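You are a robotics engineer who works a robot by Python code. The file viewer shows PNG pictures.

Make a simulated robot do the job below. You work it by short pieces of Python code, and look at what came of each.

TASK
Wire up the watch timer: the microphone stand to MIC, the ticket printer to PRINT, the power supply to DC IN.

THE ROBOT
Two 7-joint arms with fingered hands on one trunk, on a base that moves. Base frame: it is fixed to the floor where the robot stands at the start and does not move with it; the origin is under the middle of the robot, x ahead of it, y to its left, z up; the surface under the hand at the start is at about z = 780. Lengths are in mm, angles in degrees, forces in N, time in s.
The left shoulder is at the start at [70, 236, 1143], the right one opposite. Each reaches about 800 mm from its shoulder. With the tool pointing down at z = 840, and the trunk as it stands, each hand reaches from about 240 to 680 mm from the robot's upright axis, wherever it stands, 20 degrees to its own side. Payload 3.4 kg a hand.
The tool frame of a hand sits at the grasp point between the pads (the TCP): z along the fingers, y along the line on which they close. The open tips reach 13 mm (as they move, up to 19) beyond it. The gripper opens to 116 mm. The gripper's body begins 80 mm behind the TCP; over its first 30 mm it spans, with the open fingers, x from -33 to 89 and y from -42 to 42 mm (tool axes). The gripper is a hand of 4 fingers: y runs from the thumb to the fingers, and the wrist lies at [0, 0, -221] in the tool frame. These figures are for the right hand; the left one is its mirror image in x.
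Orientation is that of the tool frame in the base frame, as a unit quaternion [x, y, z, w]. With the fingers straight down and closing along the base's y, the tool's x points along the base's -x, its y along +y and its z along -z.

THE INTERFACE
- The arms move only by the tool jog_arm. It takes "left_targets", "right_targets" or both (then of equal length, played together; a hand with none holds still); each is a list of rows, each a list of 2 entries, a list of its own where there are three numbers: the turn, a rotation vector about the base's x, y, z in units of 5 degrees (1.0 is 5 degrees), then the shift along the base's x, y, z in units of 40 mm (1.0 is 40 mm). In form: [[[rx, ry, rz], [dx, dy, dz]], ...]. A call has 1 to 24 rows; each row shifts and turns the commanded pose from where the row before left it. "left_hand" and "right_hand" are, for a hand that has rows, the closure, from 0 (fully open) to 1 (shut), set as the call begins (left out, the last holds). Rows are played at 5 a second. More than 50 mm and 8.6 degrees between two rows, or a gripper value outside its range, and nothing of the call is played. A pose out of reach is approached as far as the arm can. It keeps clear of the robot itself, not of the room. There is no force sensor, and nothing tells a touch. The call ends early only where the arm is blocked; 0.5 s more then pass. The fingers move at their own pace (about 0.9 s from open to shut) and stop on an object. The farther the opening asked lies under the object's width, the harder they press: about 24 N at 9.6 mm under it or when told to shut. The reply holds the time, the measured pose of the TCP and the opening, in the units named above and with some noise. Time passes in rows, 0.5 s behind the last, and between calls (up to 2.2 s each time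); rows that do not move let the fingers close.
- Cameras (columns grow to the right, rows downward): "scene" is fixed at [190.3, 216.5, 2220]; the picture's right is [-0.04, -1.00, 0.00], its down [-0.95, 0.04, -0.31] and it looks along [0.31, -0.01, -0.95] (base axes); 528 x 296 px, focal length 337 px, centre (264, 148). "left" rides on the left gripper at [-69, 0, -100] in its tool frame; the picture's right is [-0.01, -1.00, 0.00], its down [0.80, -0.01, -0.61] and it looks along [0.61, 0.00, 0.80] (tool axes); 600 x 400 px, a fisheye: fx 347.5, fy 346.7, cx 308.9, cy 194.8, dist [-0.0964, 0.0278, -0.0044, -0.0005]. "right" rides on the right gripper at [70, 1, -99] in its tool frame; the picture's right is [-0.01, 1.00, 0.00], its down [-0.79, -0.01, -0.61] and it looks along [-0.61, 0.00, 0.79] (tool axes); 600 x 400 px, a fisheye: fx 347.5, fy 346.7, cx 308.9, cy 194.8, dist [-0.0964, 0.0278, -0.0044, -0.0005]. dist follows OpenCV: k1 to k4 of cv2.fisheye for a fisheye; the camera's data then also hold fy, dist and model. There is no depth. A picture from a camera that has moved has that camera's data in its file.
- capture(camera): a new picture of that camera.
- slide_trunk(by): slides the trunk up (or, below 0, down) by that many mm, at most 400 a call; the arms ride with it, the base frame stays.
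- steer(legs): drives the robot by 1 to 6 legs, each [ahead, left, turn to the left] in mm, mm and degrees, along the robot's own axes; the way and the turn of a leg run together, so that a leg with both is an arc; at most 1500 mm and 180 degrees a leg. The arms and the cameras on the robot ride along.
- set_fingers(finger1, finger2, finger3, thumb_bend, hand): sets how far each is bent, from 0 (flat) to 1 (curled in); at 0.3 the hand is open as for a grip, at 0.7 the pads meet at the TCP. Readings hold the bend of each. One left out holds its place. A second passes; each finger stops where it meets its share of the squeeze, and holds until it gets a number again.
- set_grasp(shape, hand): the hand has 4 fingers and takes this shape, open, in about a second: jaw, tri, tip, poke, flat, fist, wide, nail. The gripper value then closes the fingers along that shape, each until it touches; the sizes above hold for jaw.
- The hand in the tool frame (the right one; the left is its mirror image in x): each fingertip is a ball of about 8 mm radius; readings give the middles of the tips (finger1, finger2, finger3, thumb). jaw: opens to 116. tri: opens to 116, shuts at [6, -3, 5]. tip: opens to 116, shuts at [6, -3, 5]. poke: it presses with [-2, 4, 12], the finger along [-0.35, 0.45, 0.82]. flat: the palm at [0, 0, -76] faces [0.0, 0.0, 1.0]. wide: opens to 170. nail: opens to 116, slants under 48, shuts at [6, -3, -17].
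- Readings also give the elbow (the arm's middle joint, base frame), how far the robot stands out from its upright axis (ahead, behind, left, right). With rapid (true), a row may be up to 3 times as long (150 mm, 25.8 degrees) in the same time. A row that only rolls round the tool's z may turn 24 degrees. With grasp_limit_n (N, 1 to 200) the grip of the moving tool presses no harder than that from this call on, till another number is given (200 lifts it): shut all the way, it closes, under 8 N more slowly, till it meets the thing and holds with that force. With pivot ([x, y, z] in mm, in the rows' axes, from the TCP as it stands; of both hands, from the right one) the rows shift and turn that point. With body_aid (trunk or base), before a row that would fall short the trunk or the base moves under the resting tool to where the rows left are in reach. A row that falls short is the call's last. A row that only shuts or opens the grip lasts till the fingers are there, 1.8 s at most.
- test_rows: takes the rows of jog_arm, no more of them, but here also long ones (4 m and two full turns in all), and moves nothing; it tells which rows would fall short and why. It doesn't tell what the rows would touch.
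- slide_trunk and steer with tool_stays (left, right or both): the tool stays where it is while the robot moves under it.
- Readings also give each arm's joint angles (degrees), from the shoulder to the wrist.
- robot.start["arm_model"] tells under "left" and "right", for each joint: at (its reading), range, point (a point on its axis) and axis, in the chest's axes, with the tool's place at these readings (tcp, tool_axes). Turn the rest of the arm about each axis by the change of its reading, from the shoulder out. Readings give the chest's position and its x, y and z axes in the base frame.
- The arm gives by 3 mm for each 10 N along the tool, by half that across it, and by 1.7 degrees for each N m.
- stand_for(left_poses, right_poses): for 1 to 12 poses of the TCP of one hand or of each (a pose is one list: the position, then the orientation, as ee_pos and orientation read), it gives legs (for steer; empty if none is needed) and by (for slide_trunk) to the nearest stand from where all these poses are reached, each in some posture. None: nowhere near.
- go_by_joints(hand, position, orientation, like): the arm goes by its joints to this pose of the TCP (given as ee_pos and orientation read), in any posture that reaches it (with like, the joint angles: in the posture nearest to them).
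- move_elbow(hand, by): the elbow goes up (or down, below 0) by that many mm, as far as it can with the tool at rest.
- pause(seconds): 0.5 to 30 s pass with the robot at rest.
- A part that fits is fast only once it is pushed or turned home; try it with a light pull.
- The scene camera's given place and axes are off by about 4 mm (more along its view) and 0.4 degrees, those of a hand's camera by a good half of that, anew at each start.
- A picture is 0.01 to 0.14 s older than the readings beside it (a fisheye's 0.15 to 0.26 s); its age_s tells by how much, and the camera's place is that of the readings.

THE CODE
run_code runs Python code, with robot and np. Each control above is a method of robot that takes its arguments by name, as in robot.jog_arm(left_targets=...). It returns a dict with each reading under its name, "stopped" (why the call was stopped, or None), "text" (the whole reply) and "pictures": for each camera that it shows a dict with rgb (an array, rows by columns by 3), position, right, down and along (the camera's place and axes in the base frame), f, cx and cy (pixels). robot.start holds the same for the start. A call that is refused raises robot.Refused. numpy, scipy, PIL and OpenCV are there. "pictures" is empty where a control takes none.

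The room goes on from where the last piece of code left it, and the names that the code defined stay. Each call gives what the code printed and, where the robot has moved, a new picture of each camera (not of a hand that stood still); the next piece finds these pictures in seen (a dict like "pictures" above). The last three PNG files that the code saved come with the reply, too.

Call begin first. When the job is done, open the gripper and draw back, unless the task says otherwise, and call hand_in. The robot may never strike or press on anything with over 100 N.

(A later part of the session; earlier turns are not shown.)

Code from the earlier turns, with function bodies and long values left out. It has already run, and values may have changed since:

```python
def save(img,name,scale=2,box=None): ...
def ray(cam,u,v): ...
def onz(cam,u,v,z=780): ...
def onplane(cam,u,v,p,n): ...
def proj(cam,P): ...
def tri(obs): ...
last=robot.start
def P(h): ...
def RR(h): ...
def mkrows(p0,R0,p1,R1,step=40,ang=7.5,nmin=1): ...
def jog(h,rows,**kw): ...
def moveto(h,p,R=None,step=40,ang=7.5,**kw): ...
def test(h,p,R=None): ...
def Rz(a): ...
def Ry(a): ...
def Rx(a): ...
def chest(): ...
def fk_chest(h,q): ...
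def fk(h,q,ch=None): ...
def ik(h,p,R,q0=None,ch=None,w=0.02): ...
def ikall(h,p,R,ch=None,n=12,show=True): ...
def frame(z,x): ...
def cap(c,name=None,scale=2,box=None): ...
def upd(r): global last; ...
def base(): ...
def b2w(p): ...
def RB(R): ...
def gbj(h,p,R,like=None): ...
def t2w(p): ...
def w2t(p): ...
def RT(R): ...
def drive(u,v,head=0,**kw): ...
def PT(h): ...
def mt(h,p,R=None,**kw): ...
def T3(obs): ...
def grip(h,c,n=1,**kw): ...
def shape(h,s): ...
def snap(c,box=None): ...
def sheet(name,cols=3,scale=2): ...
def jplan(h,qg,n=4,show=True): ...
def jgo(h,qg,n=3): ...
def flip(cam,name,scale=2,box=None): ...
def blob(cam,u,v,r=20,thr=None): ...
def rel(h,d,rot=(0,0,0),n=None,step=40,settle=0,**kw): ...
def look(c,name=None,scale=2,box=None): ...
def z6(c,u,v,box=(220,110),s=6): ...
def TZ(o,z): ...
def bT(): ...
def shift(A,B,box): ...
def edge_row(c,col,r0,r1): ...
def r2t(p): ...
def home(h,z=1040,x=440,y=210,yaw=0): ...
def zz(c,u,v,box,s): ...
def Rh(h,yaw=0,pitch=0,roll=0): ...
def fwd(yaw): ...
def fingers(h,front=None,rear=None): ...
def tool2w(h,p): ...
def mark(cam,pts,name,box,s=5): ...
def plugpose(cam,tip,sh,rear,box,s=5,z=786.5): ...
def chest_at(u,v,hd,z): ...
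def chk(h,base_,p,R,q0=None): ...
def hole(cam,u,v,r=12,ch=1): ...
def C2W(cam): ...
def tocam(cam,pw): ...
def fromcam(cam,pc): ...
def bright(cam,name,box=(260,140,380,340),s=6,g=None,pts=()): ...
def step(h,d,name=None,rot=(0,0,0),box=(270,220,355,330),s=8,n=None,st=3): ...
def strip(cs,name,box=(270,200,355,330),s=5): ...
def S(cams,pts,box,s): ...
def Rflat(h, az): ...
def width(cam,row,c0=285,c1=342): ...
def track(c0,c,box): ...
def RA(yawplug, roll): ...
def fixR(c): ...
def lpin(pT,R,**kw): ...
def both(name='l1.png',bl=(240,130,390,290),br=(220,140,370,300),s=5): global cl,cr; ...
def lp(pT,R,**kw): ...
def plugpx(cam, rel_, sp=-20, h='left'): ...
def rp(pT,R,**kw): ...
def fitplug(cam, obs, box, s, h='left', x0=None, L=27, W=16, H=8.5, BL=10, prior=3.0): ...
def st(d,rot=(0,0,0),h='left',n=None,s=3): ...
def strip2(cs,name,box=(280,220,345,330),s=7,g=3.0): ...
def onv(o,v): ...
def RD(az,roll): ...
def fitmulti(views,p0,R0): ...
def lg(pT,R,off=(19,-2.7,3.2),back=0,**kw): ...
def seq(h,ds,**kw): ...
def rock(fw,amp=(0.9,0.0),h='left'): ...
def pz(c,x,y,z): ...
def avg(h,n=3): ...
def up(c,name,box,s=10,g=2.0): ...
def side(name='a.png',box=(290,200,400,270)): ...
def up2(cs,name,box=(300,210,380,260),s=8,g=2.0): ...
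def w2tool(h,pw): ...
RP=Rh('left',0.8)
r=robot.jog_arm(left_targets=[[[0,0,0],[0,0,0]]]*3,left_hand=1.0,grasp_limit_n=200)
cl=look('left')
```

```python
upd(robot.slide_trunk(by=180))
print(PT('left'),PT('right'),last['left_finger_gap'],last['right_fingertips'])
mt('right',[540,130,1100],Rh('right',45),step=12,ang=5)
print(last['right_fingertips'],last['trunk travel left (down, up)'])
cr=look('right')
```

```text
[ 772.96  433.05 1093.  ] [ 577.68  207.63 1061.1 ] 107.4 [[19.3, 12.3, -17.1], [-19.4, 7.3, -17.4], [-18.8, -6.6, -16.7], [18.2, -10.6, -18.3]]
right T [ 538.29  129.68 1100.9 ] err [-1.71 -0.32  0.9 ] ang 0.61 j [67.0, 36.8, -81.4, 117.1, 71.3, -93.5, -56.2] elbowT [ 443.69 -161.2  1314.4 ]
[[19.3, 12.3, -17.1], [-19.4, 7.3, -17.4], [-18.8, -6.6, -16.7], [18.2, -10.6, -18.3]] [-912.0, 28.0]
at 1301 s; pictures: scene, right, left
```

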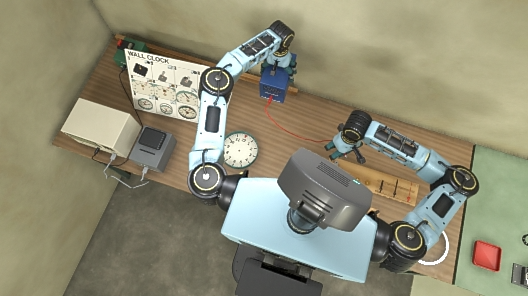

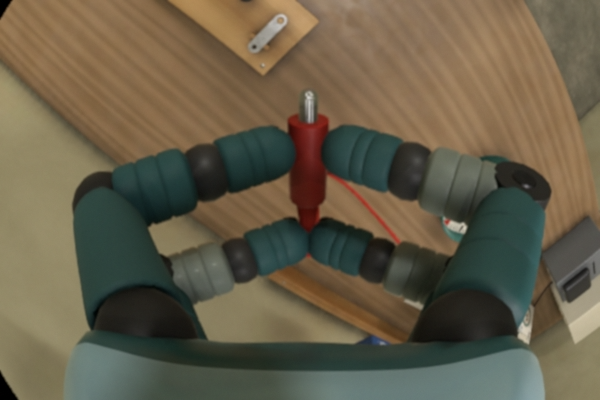

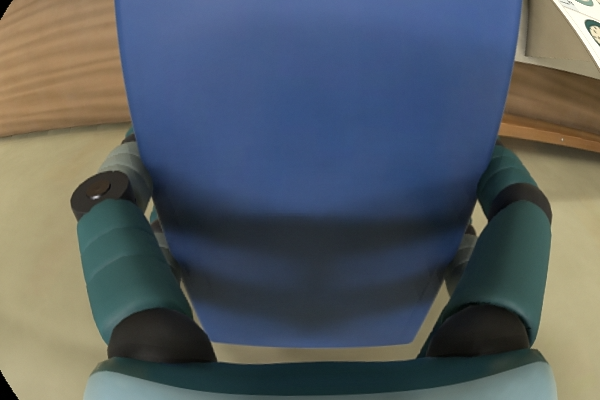

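```python
drive(40,208,0)
print(bT(),PT('left'),PT('right'),last['left_finger_gap'],last['right_fingertips'])
mt('left',[470,433,1093],Rh('left',0),step=15)
pr=PT('right')
mt('right',[410,200,1150],Rh('right',70),step=15,ang=5)
print(last['left_finger_gap'],last['right_fingertips'])
```

```text
base T [ 36.19 215.51   0.  ] -0.09999999999999787 stands out [669.0, 263.0, 392.0, 438.0]
[ 36.19 215.51  -0.1 ] [ 657.73  433.22 1091.6 ] [ 424.41  129.4  1100.  ] 107.4 [[19.3, 12.3, -17.1], [-19.4, 7.3, -17.4], [-18.8, -6.6, -16.7], [18.2, -10.6, -18.3]]
left T [ 465.59  432.25 1095.8 ] err [-4.41 -0.75  2.8 ] ang 0.32 j [91.7, 57.1, -108.1, 114.6, 83.4, -74.2, -31.6] elbowT [ 283.78  663.26 1404.1 ]
right T [ 410.04  200.6  1150.4 ] err [0.04 0.6  0.4 ] ang 0.22 j [72.7, 22.5, -80.3, 112.3, 76.0, -98.5, -72.7] elbowT [ 358.98 -100.42 1334.  ]
107.4 [[19.3, 12.3, -17.1], [-19.4, 7.3, -17.4], [-18.8, -6.6, -16.7], [18.2, -10.6, -18.3]]
at 1309 s; pictures: scene, right, left
```

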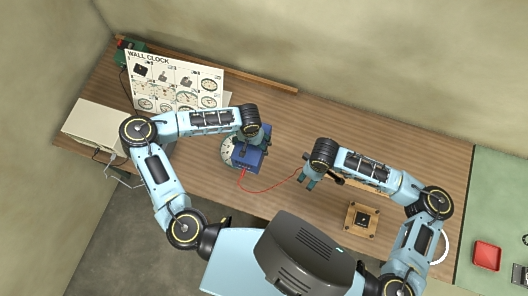

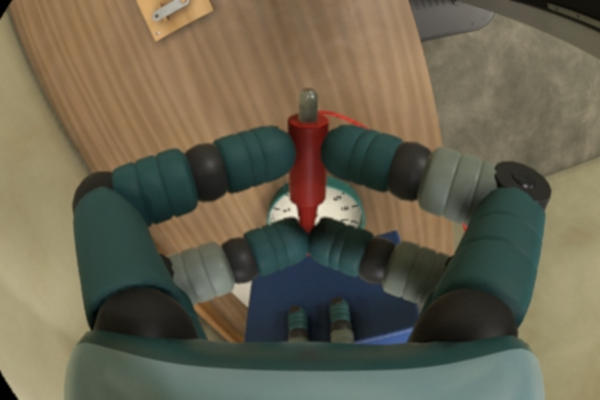

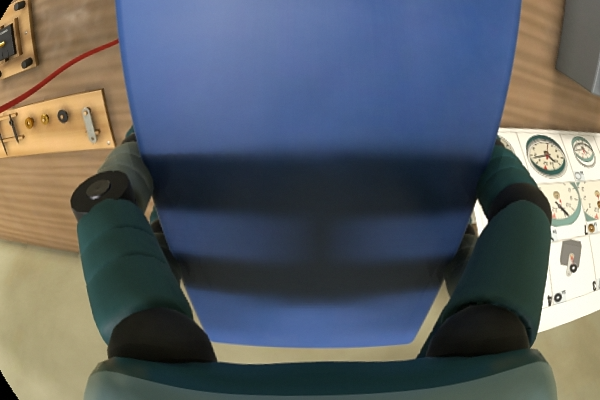

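```python
mt('right',[410,250,1180],Rh('right',80),step=15,ang=5)
mt('left',[490,668,1094],Rh('left',0),step=15)
print(last['left_finger_gap'],last['right_fingertips'],last['stands out'])
```

```text
right T [ 409.98  249.93 1178.7 ] err [-0.02 -0.07 -1.3 ] ang 0.49 j [76.3, 12.2, -78.9, 104.8, 78.7, -100.7, -79.5] elbowT [ 377.06  -49.61 1347.7 ]
left T [ 489.39  666.5  1093.  ] err [-0.61 -1.5  -1.  ] ang 0.35 j [88.2, 77.8, -104.0, 92.7, 88.6, -74.0, -74.9] elbowT [ 192.29  711.98 1401.6 ]
107.4 [[19.3, 12.3, -17.1], [-19.4, 7.3, -17.4], [-18.8, -6.6, -16.7], [18.2, -10.6, -18.3]] [494.0, 263.0, 561.0, 317.0]
at 1315 s; pictures: scene, right, left
```

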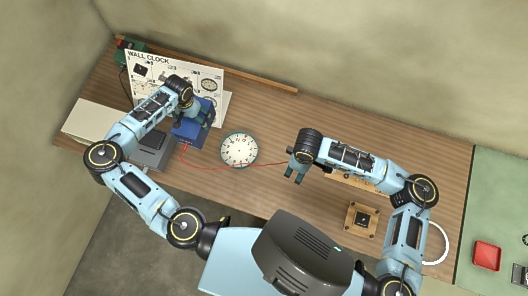

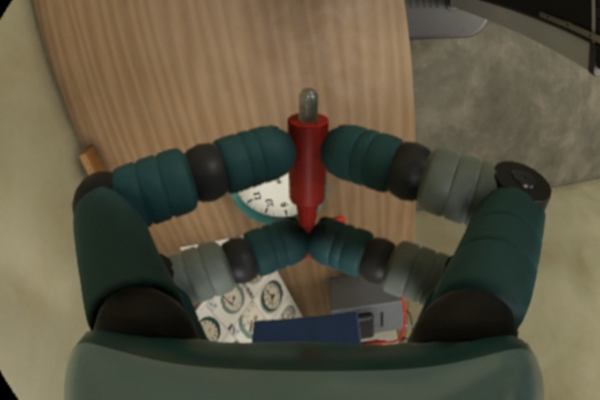

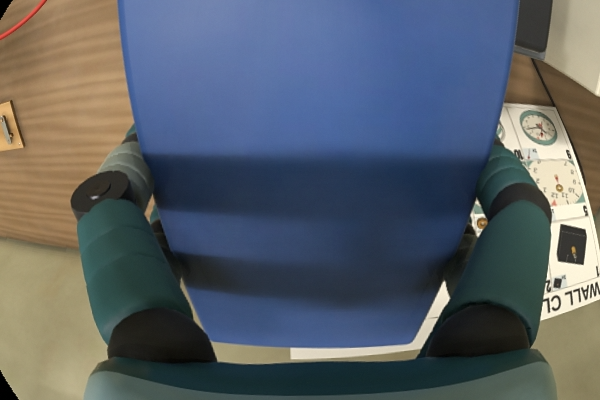

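```python
drive(36,480,0)
print(bT(),PT('left'),PT('right'),last['left_finger_gap'],last['right_fingertips'])
cr=cap('right'); save(cr['rgb'],'a.png',1) if False else None
```

```text
base T [ 38.43 475.85   0.  ] 0.40000000000000213 stands out [495.0, 263.0, 558.0, 321.0]
[ 38.43 475.85   0.4 ] [ 486.19  926.82 1096.6 ] [ 409.56  510.54 1179.6 ] 107.4 [[19.3, 12.3, -17.1], [-19.4, 7.3, -17.4], [-18.8, -6.6, -16.7], [18.2, -10.6, -18.3]]
at 1317 s; pictures: scene, right, left
```

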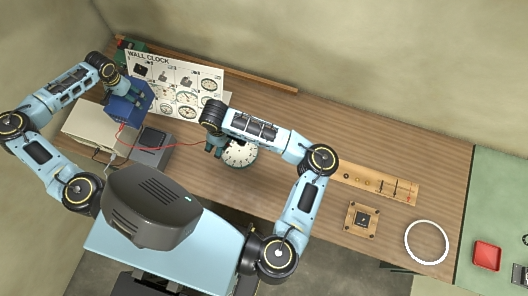

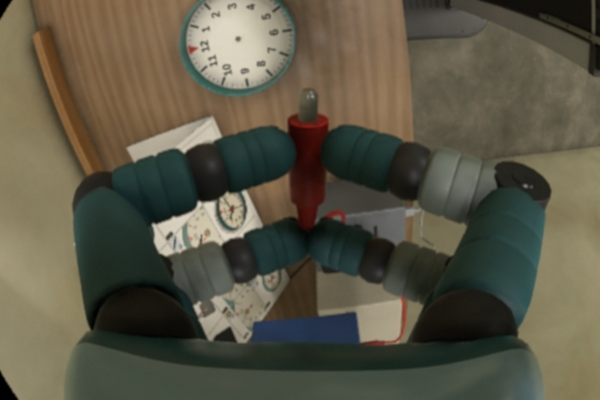

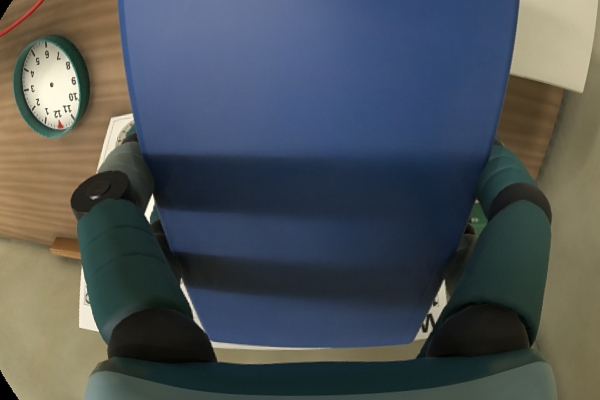

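```python
drive(38,725,0)
print(bT(),PT('left'),PT('right'),last['left_finger_gap'],last['right_fingertips'])
mt('right',[420,900,1200],Rh('right',80),step=15,ang=5)
mt('left',[588,1212,1094],Rh('left',-18),step=12,ang=4)
print(last['left_finger_gap'],last['right_fingertips'],last['stands out'])
cl=look('left'); cr=cap('right'); cs=cap('scene')
bright(cs,'a.png',(40,10,200,180),5,1.0)
```

```text
base T [ 37.5  723.34   0.  ] 0.20000000000000284 stands out [494.0, 263.0, 560.0, 319.0]
[ 37.5  723.34   0.2 ] [ 485.47 1178.57 1095.4 ] [ 409.15  762.3  1178.2 ] 107.4 [[19.3, 12.3, -17.1], [-19.4, 7.3, -17.4], [-18.8, -6.6, -16.7], [18.2, -10.6, -18.3]]
right T [ 420.18  900.09 1200.5 ] err [0.18 0.09 0.5 ] ang 0.13 j [81.5, -17.2, -78.7, 69.6, 77.1, -99.6, -84.9] elbowT [ 359.11  598.41 1380.2 ]
left T [ 588.76 1212.16 1092.4 ] err [ 0.76  0.16 -1.6 ] ang 0.24 j [83.8, 54.7, -98.9, 53.5, 95.4, -76.2, -109.8] elbowT [ 282.65 1170.49 1388.3 ]
107.4 [[19.3, 12.3, -17.1], [-19.4, 7.3, -17.4], [-18.8, -6.6, -16.7], [18.2, -10.6, -18.3]] [602.0, 263.0, 558.0, 295.0]
at 1325 s; pictures: scene, right, left, a.png
```

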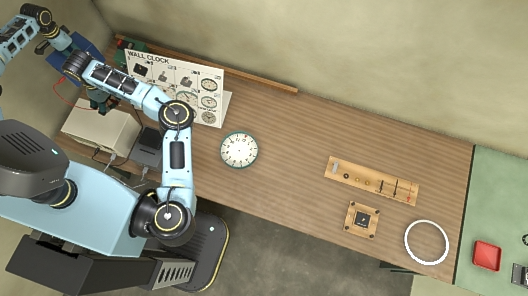

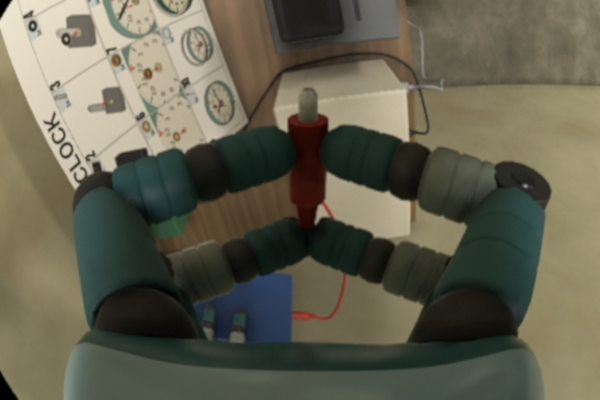

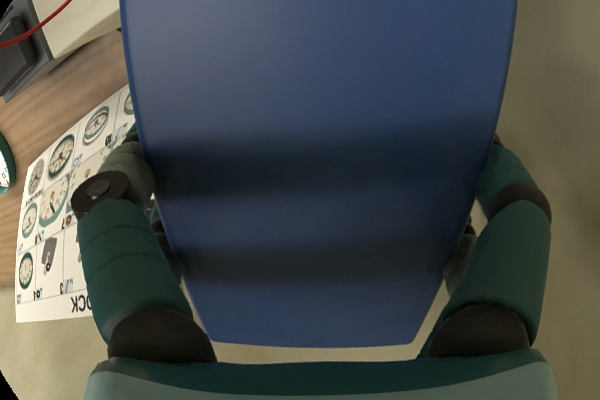

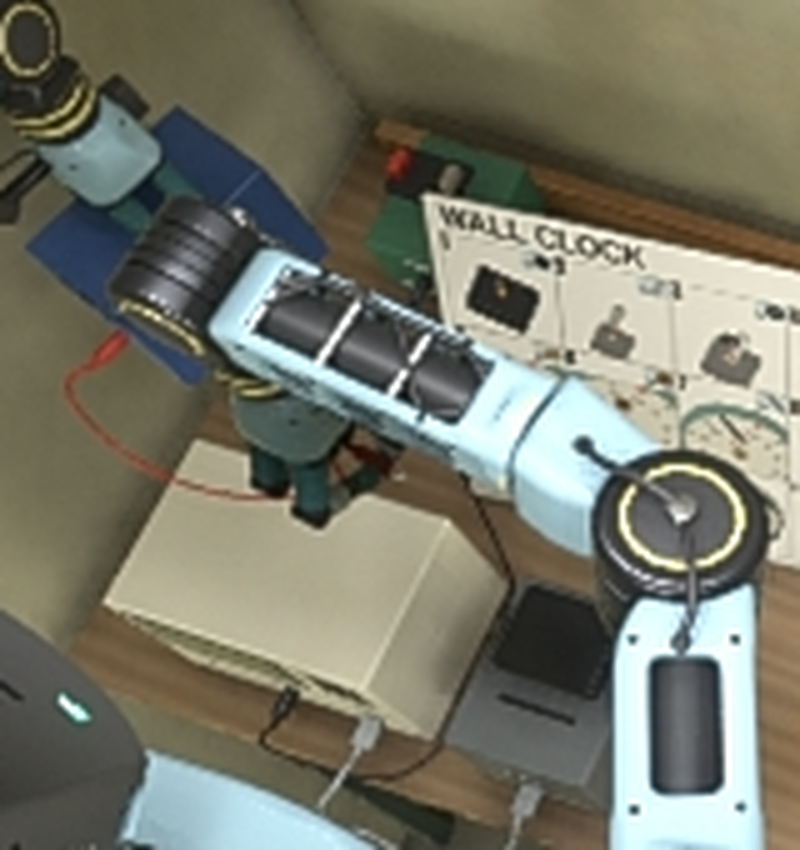

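```python
upd(robot.slide_trunk(by=-160))
print(PT('left'),PT('right'),last['left_finger_gap'],last['right_fingertips'])
cl=look('left'); cr=cap('right'); cs=cap('scene')
bright(cs,'a.png',(40,10,200,180),5,1.0)
```

```text
[ 588.09 1210.52  934.1 ] [ 419.45  900.03 1041.5 ] 107.4 [[19.3, 12.3, -17.1], [-19.4, 7.3, -17.4], [-18.8, -6.6, -16.7], [18.2, -10.6, -18.3]]
at 1328 s; pictures: scene, right, left, a.png
```

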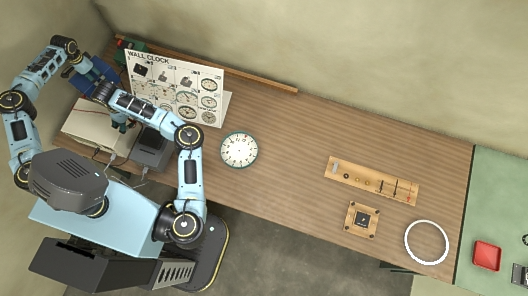

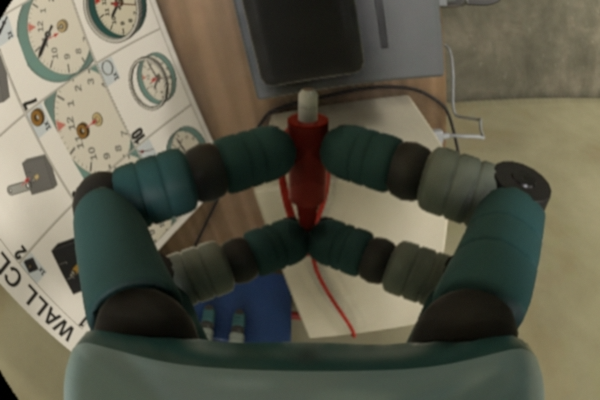

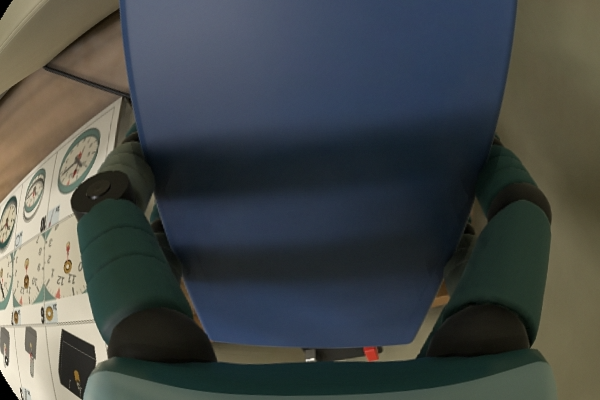

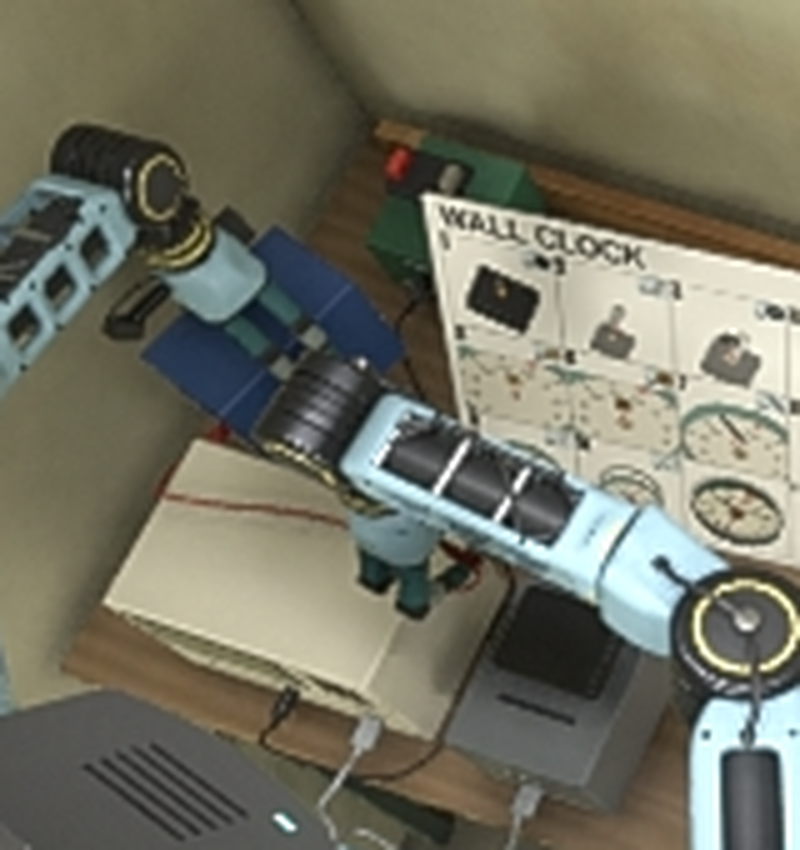

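```python
for px in [(47,68),(90,85),(128,99)]: print('L',pz(cl,*px,782.5))
for px in [(217,200),(205,222),(197,240)]: print('R',pz(fixR(cr),*px,782.5))
for px in [(400,330),(405,360),(420,395)]: print('S',pz(cs,40+px[0]/5,10+px[1]/5,782.5))
def foot(c,yaw):
    f=fwd(yaw)[:2]; l=fwd(yaw+90)[:2]; c=np.array(c)
    return np.array([c+a*77*f+b*48.5*l for a,b in [(1,-1),(1,1),(-1,1),(-1,-1)]]).round(0)
print(foot((587,1214),-18))
print('timer corners', pz(fixR(cr),308,337,928), pz(fixR(cr),268,238,928))
print('psu', pz(fixR(cr),290,343,845+120))
save(cr['rgb'],'a.png',4,(150,170,400,350)) if False else bright(cr,'a.png',(150,170,400,350),4)
```

```text
L [485.74 985.14 782.5 ]
L [ 528.94 1027.58  782.5 ]
L [ 559.76 1059.6   782.5 ]
R [ 582.8  1091.68  782.5 ]
R [ 615.76 1127.25  782.5 ]
R [ 643.86 1160.71  782.5 ]
S [ 684.89 1196.26  782.5 ]
S [ 656.7  1177.24  782.5 ]
S [ 627.   1147.04  782.5 ]
[[ 645. 1144.]
 [ 675. 1236.]
 [ 529. 1284.]
 [ 499. 1192.]]
timer corners [ 480.34 1220.75  928.  ] [ 480.92 1036.87  928.  ]
psu [ 489.69 1165.57  965.  ]
at 1328 s; pictures: a.png
```

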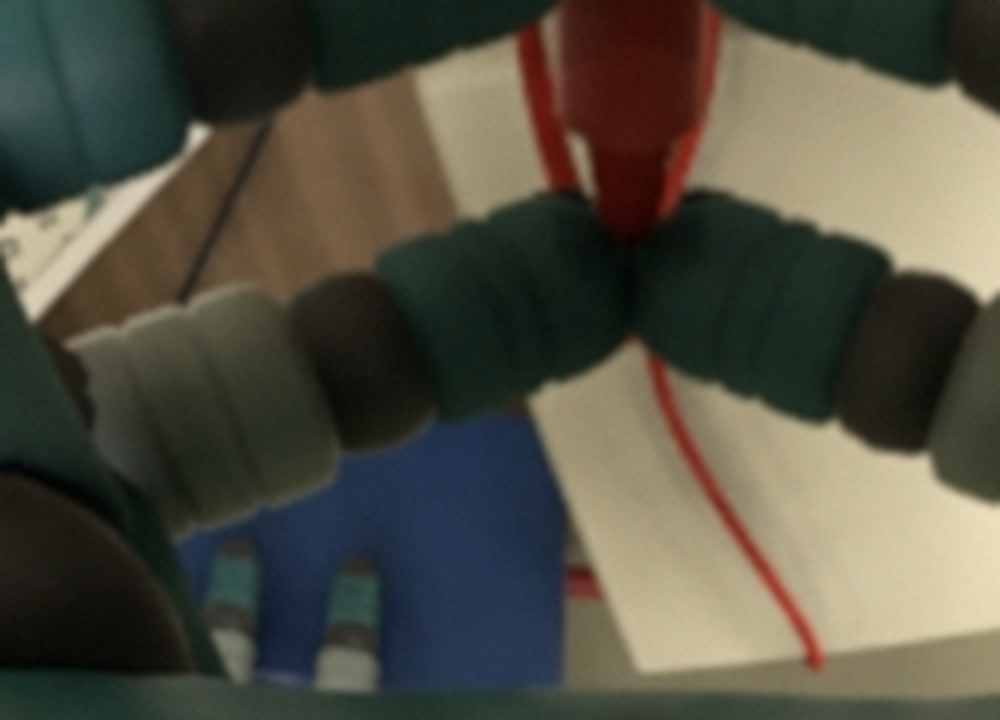

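```python
mt('left',[584,1238,934],Rh('left',-18),step=8)
mt('right',[450,930,1075],Rh('right',80),step=10)
upd(robot.slide_trunk(by=-52))
print(PT('left'),PT('right'),last['left_finger_gap'],last['right_fingertips'],last['stands out'])
cl=look('left'); cr=cap('right'); cs=cap('scene')
bright(cs,'a.png',(70,20,160,130),8,1.3)
bright(cr,'b.png',(150,170,400,350),4)
```

```text
left T [ 582.39 1239.04  934.1 ] err [-1.61  1.04  0.1 ] ang 0.26 j [83.7, 54.3, -99.7, 47.8, 96.9, -76.3, -115.1] elbowT [ 283.81 1168.25 1230.4 ]
right T [ 441.01  918.28 1064.7 ] err [ -8.99 -11.72 -10.3 ] ang 0.15 j [95.0, -21.8, -89.8, 57.5, 94.4, -90.9, -90.4] elbowT [ 349.42  622.22 1279.3 ]
[ 581.15 1238.36  883.2 ] [ 441.16  917.59 1013.1 ] 107.4 [[19.3, 12.3, -17.1], [-19.4, 7.3, -17.4], [-18.8, -6.6, -16.7], [18.2, -10.6, -18.3]] [595.0, 263.0, 585.0, 299.0]
at 1335 s; pictures: scene, right, left, a.png, b.png
```

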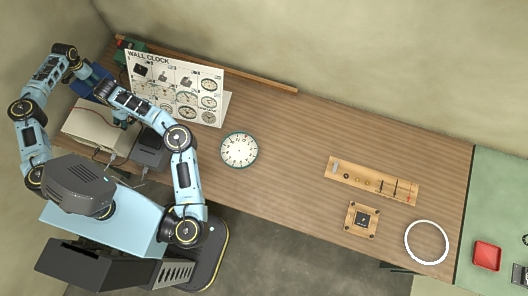

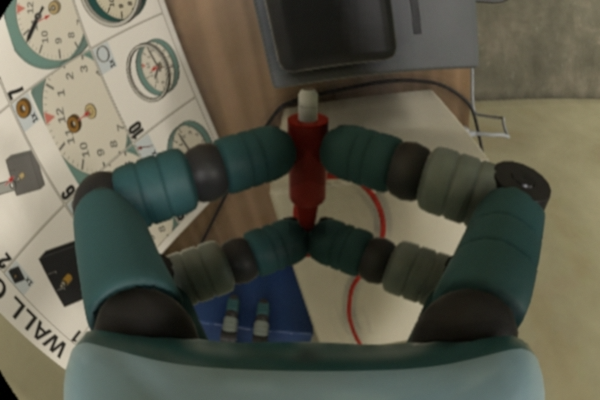

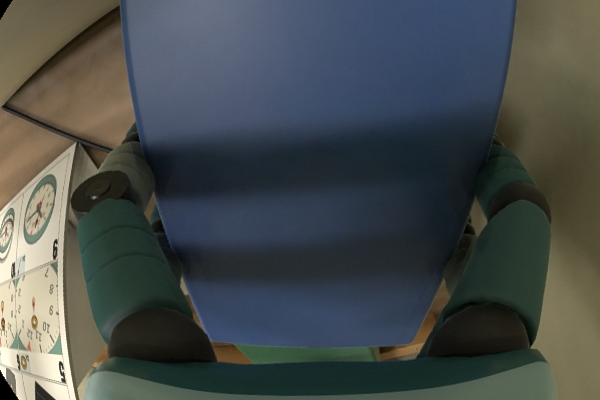

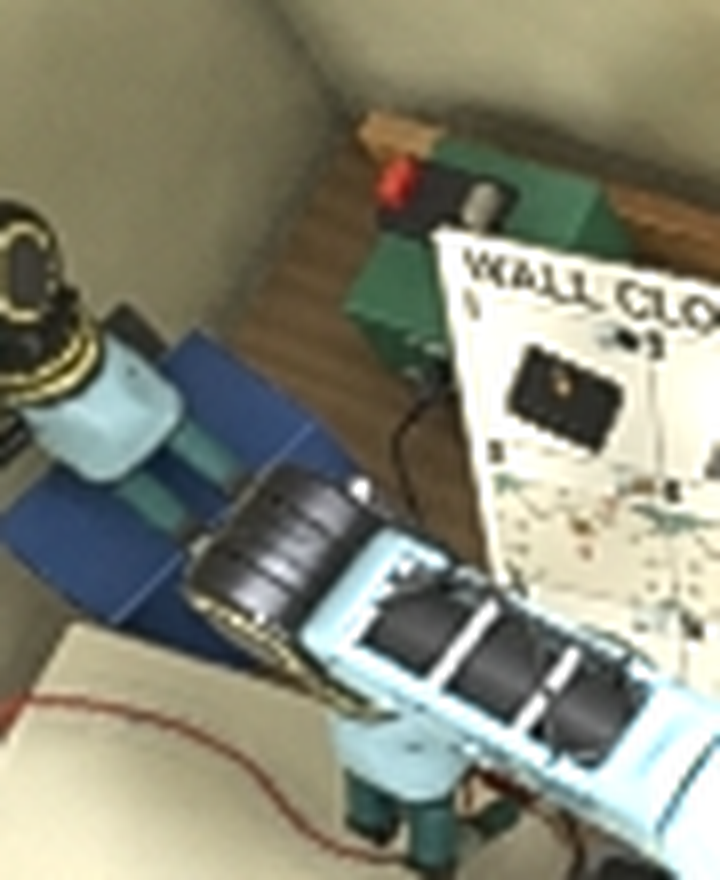

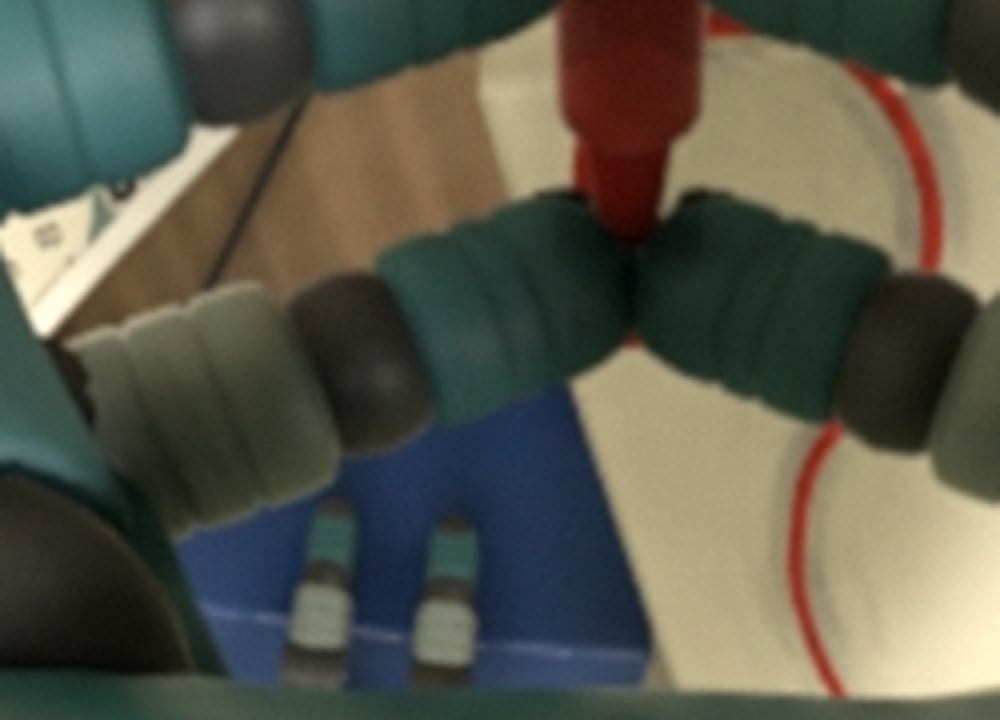

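```python
for i in range(3):
    rel('left',[0,0,-4],step=4); print(PT('left'))
cl=look('left')
print(PT('left'),last['left_finger_gap'],last['left_fingertips'])
```

```text
[ 581.94 1239.4   878.2 ]
[ 582.47 1237.99  875.1 ]
[ 582.97 1238.93  874.8 ]
[ 582.93 1239.02  874.7 ] 107.3 [[-18.9, 58.4, 5.7], [18.4, 59.8, 6.0], [19.4, -57.2, 5.8], [-18.0, -58.5, 6.1]]
at 1337 s; pictures: scene, left
```

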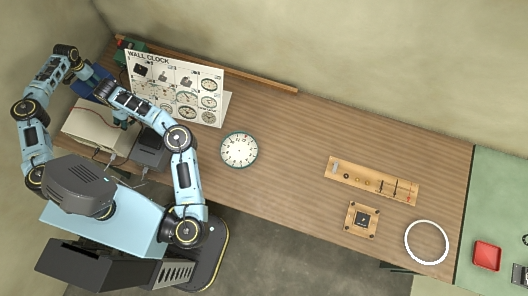

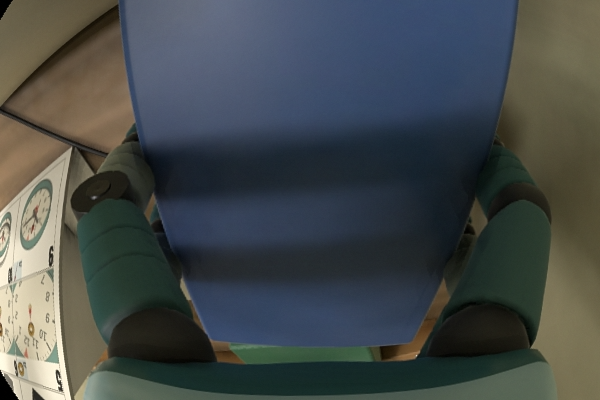

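```python
print(proj(fixR(cr),t2w([641,1169,781])))
mt('right',[441,915,1030],Rh('right',72,-10),step=10,ang=4)
cr=look('right'); cr=avg('right',3)
q=proj(fixR(cr),t2w([641,1169,781])); print(q)
up(cr,'a.png',(int(q[0])-60,int(q[1])-45,int(q[0])+70,int(q[1])+45),8,2.0)
print(last['right_fingertips'])
```

```text
[203.46 247.56]
right T [ 442.91  915.79 1028.3 ] err [ 1.91  0.79 -1.7 ] ang 0.34 j [94.4, -11.9, -87.0, 72.7, 91.1, -83.1, -77.0] elbowT [ 366.12  574.66 1230.2 ]
[234.12 203.47]
[[19.2, 11.7, -18.2], [-19.4, 7.3, -17.4], [-18.8, -6.6, -16.7], [18.2, -10.6, -18.3]]
at 1339 s; pictures: scene, right, a.png
```

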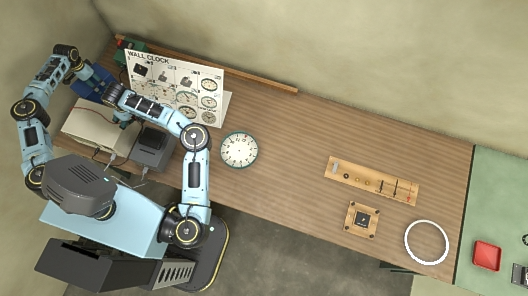

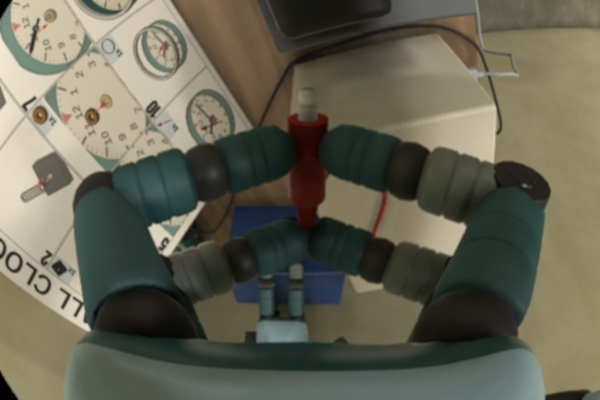

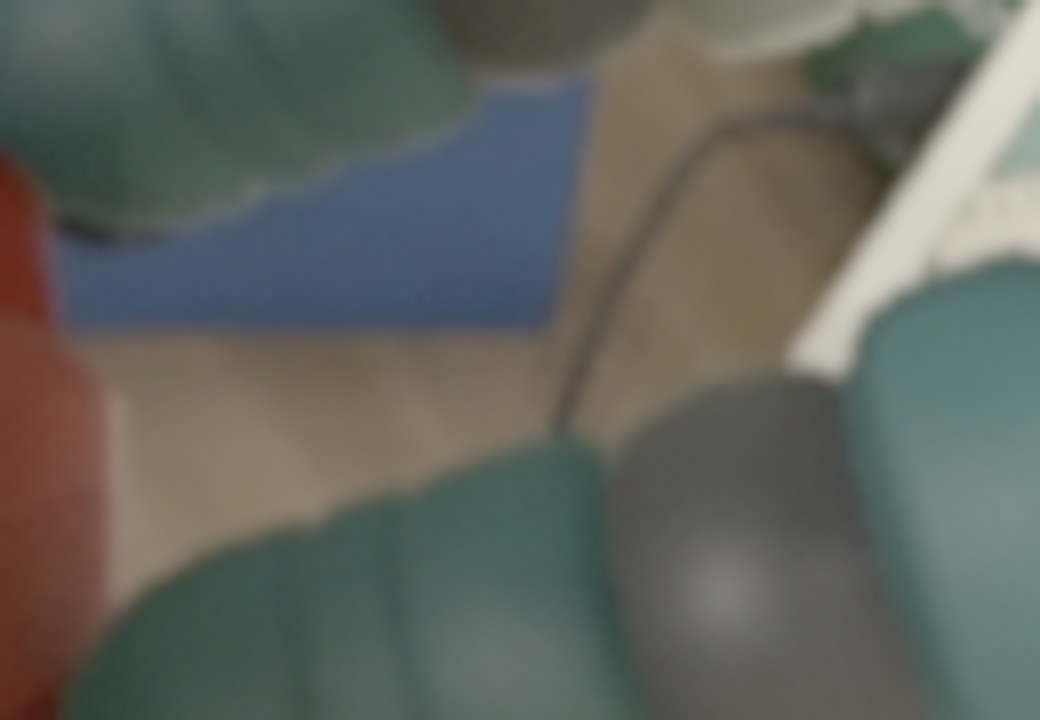

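```python
crc=cr
rel('left',[0,0,-3],step=4); print(PT('left'),(RR('left')*RT(Rh('left',-18)).inv()).as_rotvec(degrees=True))
cl2=look('left'); cr=avg('right',2)
print(PT('left'),last['left_finger_gap'],last['left_fingertips'])
up2([crc,cr],'a.png',(int(q[0])-40,int(q[1])-20,int(q[0])+70,int(q[1])+35),8)
print(pz(fixR(cr),q[0]+70-550/8,q[1]+45-330/8,781))
```

```text
[ 582.87 1238.9   874.7 ] [0.22 0.29 0.06]
[ 582.93 1239.02  874.6 ] 107.3 [[-18.9, 58.4, 5.7], [18.4, 59.8, 6.0], [19.4, -57.2, 5.8], [-18.0, -58.5, 6.1]]
[ 643.2  1177.36  781.  ]
at 1340 s; pictures: scene, a.png
```

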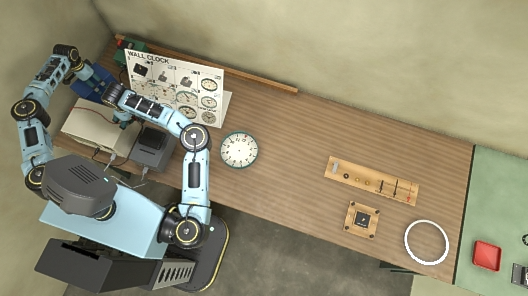

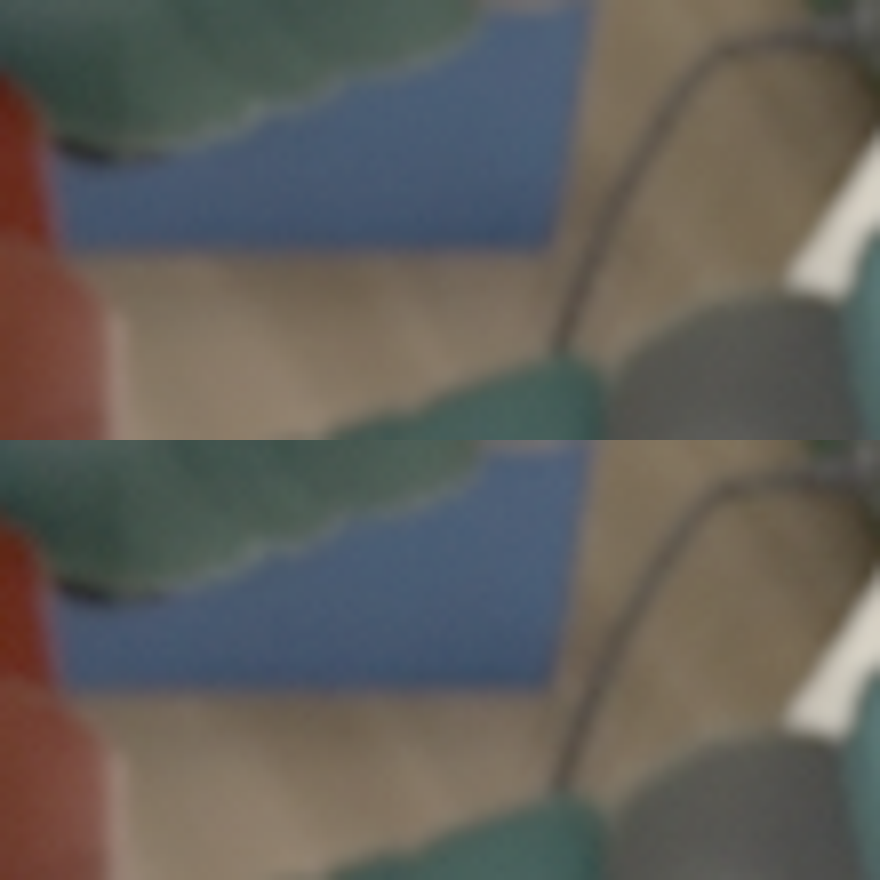

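```python
rel('left',[0,0,4.5],step=5); print(PT('left'))
rel('left',[4,-27,0],step=4); print(PT('left'))
cl2=look('left'); cr=avg('right',2)
print(PT('left'),last['left_finger_gap'],last['left_fingertips'],last['right_fingertips'])
up2([crc,cr],'a.png',(int(q[0])-50,int(q[1])-20,int(q[0])+70,int(q[1])+35),8)
```

```text
[ 582.78 1238.86  874.9 ]
[ 586.1  1212.12  876.7 ]
[ 586.07 1212.21  876.7 ] 107.3 [[-18.9, 58.4, 5.7], [19.2, 58.8, 5.7], [19.4, -57.2, 5.8], [-18.0, -58.5, 6.1]] [[19.2, 11.7, -18.2], [-19.4, 7.3, -17.4], [-18.8, -6.6, -16.7], [18.2, -10.6, -18.3]]
at 1343 s; pictures: scene, left, a.png
```

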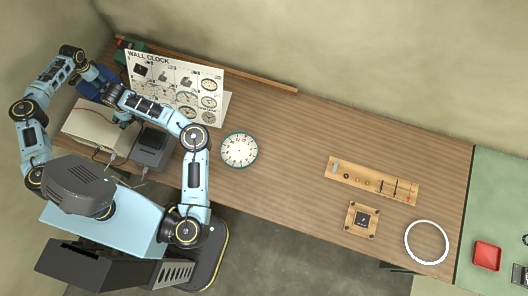

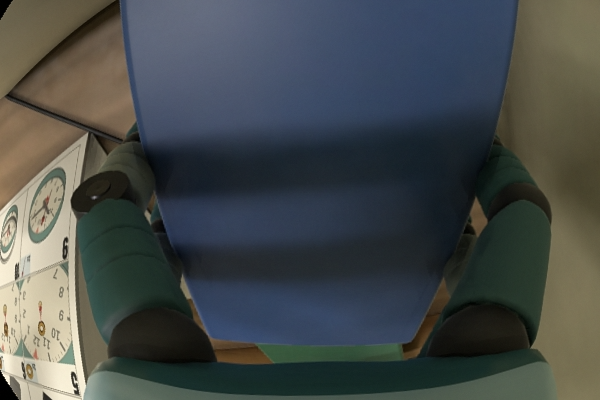

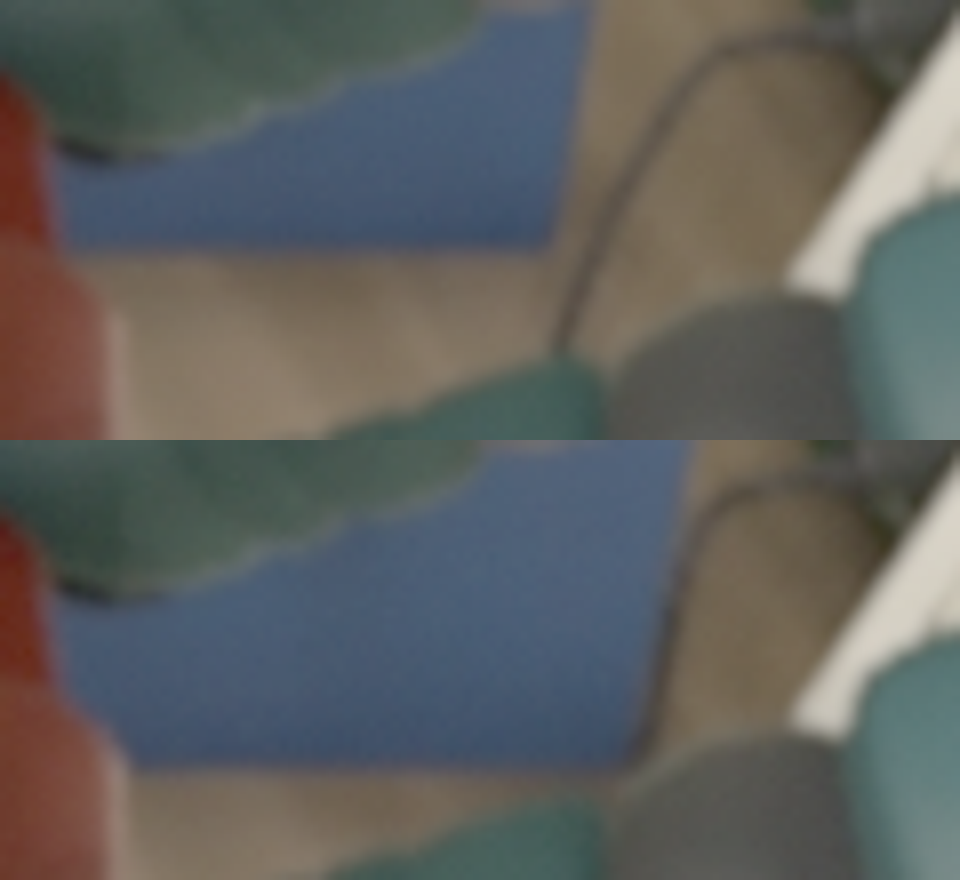

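```python
rel('left',[-3.5,1.0,0],step=4); print(PT('left'))
rel('left',[0,0,-4],step=4); print(PT('left'))
cl2=look('left'); crd=avg('right',3)
print(PT('left'),last['left_finger_gap'],last['left_fingertips'],last['right_fingertips'])
up2([cr,crd],'a.png',(int(q[0])-50,int(q[1])-20,int(q[0])+40,int(q[1])+35),10)
```

```text
[ 584.98 1212.55  874.7 ]
[ 584.76 1212.57  874.3 ]
[ 584.81 1212.7   874.2 ] 107.3 [[-18.9, 58.4, 5.7], [19.2, 58.8, 5.7], [19.4, -57.2, 5.8], [-18.0, -58.5, 6.1]] [[19.2, 11.7, -18.2], [-19.4, 7.3, -17.4], [-18.8, -6.6, -16.7], [18.2, -10.6, -18.3]]
at 1345 s; pictures: scene, a.png
```

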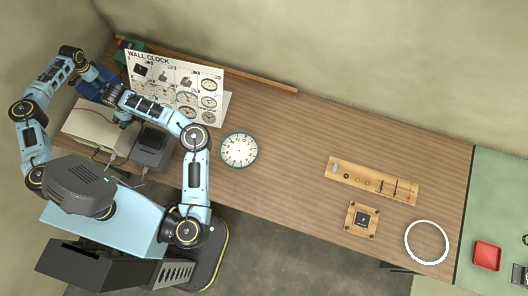

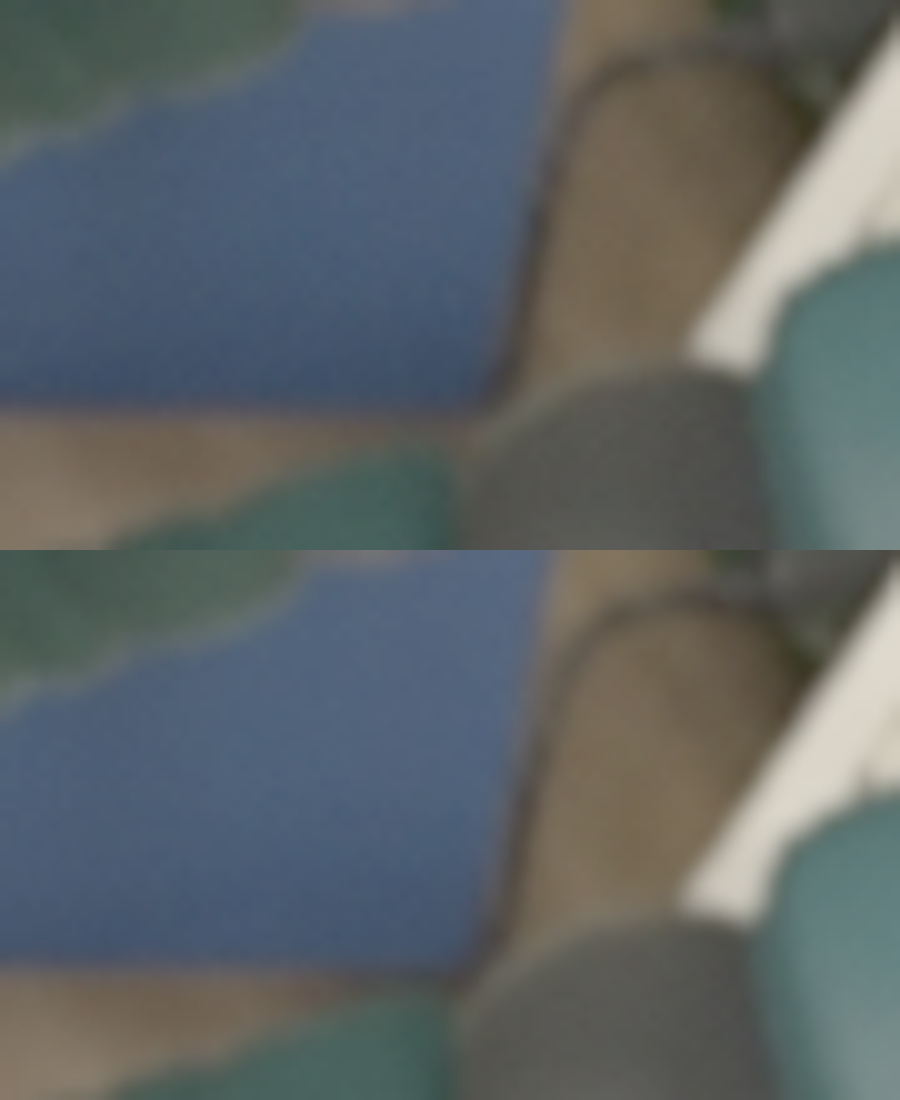

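```python
rel('left',[0,0,2.5],step=4)
grip('left',0.0,3)
rel('left',[0,0,60],step=15); print(PT('left'))
mt('left',[580,1212,1010],Rh('left',-18),step=20)
cl=look('left')
print(last['right_fingertips'],last['stands out'])
```

```text
left jaw c 0.0 gap 115.4 tips [[-19.1, 64.1, 5.3], [19.3, 63.6, 4.7], [19.4, -63.9, 4.8], [-17.6, -64.3, 4.7]] bend [0.31, 0.31, 0.32, 0.27]
[ 581.37 1213.33  930.2 ]
left T [ 579.79 1211.56 1011.3 ] err [-0.21 -0.44  1.3 ] ang 0.25 j [96.0, 57.9, -94.2, 57.8, 92.0, -92.3, -108.5] elbowT [ 272.86 1178.35 1219.7 ]
[[19.2, 11.7, -18.2], [-19.4, 7.3, -17.4], [-18.8, -6.6, -16.7], [18.2, -10.6, -18.3]] [595.0, 263.0, 565.0, 296.0]
at 1351 s; pictures: scene, left
```

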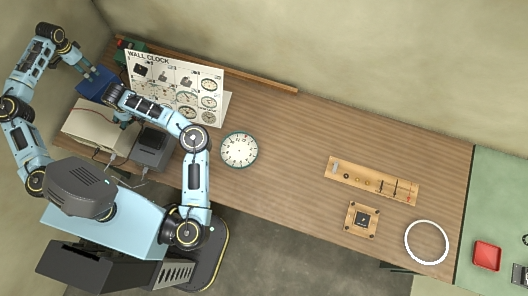

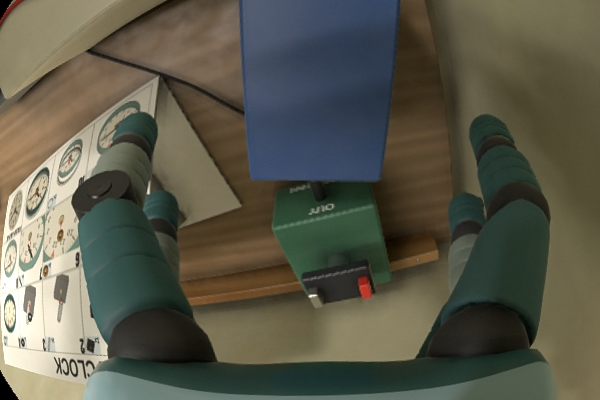

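```python
print(last['chest position'], [ (j['range']) for j in robot.start['arm_model']['right']['joints']] if 'joints' in robot.start['arm_model']['right'] else robot.start['arm_model']['right'].keys())
cz=last['chest position'][2]
for b in [(38,723,0),(38,790,0),(38,760,10),(0,790,10),(38,790,10)]:
    for y,p in [(90,0),(90,-15),(100,-15)]:
        chk('right',(*b,cz),(400,1059,922),Rh('right',y,p),np.array(last['right_joint angles']))
for b in [(38,790,0),(38,760,10),(38,790,10)]:
    chk('left',(*b,cz),(580,1212,1010),Rh('left',-18),np.array(last['left_joint angles']))
```

```text
[294.1, 665.9, 1206.2] dict_keys(['at', 'range', 'point', 'axis', 'slides', 'tcp', 'tool_axes'])
right (38, 723, 0, 1206.2) (400, 1059, 922) q [ 74. -23. -90.  64.  72. -67. -93.] err 85.8 mg 0 elbow [ 337.  621. 1142.]
right (38, 723, 0, 1206.2) (400, 1059, 922) q [ 73. -23. -90.  62.  73. -61. -94.] err 52.4 mg 0 elbow [ 335.  621. 1135.]
right (38, 723, 0, 1206.2) (400, 1059, 922) q [  73.  -23.  -90.   61.   76.  -61. -106.] err 53.9 mg 0 elbow [ 335.  621. 1137.]
right (38, 790, 0, 1206.2) (400, 1059, 922) q [ 77. -23. -90.  63.  76. -78. -94.] err 43.8 mg 0 elbow [ 339.  688. 1152.]
right (38, 790, 0, 1206.2) (400, 1059, 922) q [ 76. -23. -90.  61.  77. -71. -96.] err 9.4 mg 0 elbow [ 339.  688. 1148.]
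right (38, 790, 0, 1206.2) (400, 1059, 922) q [  76.  -23.  -90.   59.   81.  -71. -108.] err 11.2 mg 0 elbow [ 339.  688. 1150.]
right (38, 760, 10, 1206.2) (400, 1059, 922) q [ 79. -23. -90.  55.  79. -80. -92.] err 27.8 mg 0 elbow [ 354.  712. 1161.]
right (38, 760, 10, 1206.2) (400, 1059, 922) q [ 77. -20. -89.  58.  78. -73. -92.] err 0.0 mg 3 elbow [ 362.  699. 1153.]
right (38, 760, 10, 1206.2) (400, 1059, 922) q [  77.  -20.  -89.   55.   81.  -73. -105.] err 0.0 mg 3 elbow [ 361.  702. 1153.]
right (0, 790, 10, 1206.2) (400, 1059, 922) q [ 80. -23. -90.  47.  80. -83. -99.] err 14.1 mg 0 elbow [ 317.  742. 1166.]
right (0, 790, 10, 1206.2) (400, 1059, 922) q [ 78. -13. -89.  61.  79. -73. -96.] err 0.0 mg 10 elbow [ 342.  703. 1153.]
right (0, 790, 10, 1206.2) (400, 1059, 922) q [  78.  -14.  -88.   58.   83.  -73. -109.] err 0.0 mg 9 elbow [ 340.  706. 1154.]
right (38, 790, 10, 1206.2) (400, 1059, 922) q [ 79. -23. -90.  54.  79. -85. -93.] err 9.5 mg 0 elbow [ 355.  742. 1162.]
right (38, 790, 10, 1206.2) (400, 1059, 922) q [ 78. -12. -90.  70.  77. -73. -88.] err 0.0 mg 11 elbow [ 382.  698. 1151.]
right (38, 790, 10, 1206.2) (400, 1059, 922) q [  78.  -12.  -90.   67.   81.  -73. -101.] err 0.0 mg 11 elbow [ 381.  699. 1152.]
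left (38, 790, 0, 1206.2) (580, 1212, 1010) q [ 95.  57. -93.  68.  92. -92. -97.] err 0.0 mg 23 elbow [ 277. 1241. 1219.]
left (38, 760, 10, 1206.2) (580, 1212, 1010) q [  93.   35.  -90.   43.   91.  -93. -109.] err 0.0 mg 22 elbow [ 278. 1177. 1218.]
left (38, 790, 10, 1206.2) (580, 1212, 1010) q [  93.   35.  -92.   50.   92.  -92. -103.] err 0.0 mg 23 elbow [ 275. 1209. 1220.]
at 1351 s; pictures: none, as the robot has not moved
```

```python
upd(robot.steer(legs=[[-8.7,68.9,14.8]],tool_stays='both'))
print(last['stopped'],bT(),PT('left'),PT('right'),last['stands out'],w2t(last['left_elbow']),last['right_fingertips'])
mt('right',[400,1010,1010],Rh('right',88,-8),step=10,ang=4)
cr=look('right'); cs=cap('scene')
bright(cs,'a.png',(40,60,180,190),6,1.2)
```

```text
None [ 18.26 790.15  14.7 ] [ 586.97 1208.39 1011.1 ] [ 441.63  911.79 1029.8 ] [717.0, 263.0, 338.0, 370.0] [ 288.4  1128.74 1219.2 ] [[19.2, 11.7, -18.2], [-19.4, 7.3, -17.4], [-18.8, -6.6, -16.7], [18.2, -10.6, -18.3]]
right T [ 400.52 1011.5  1009.9 ] err [ 0.52  1.5  -0.1 ] ang 0.51 j [91.7, 1.0, -87.8, 84.0, 89.5, -84.3, -80.3] elbowT [ 407.21  673.11 1215.5 ]
at 1358 s; pictures: scene, right, left, a.png
```

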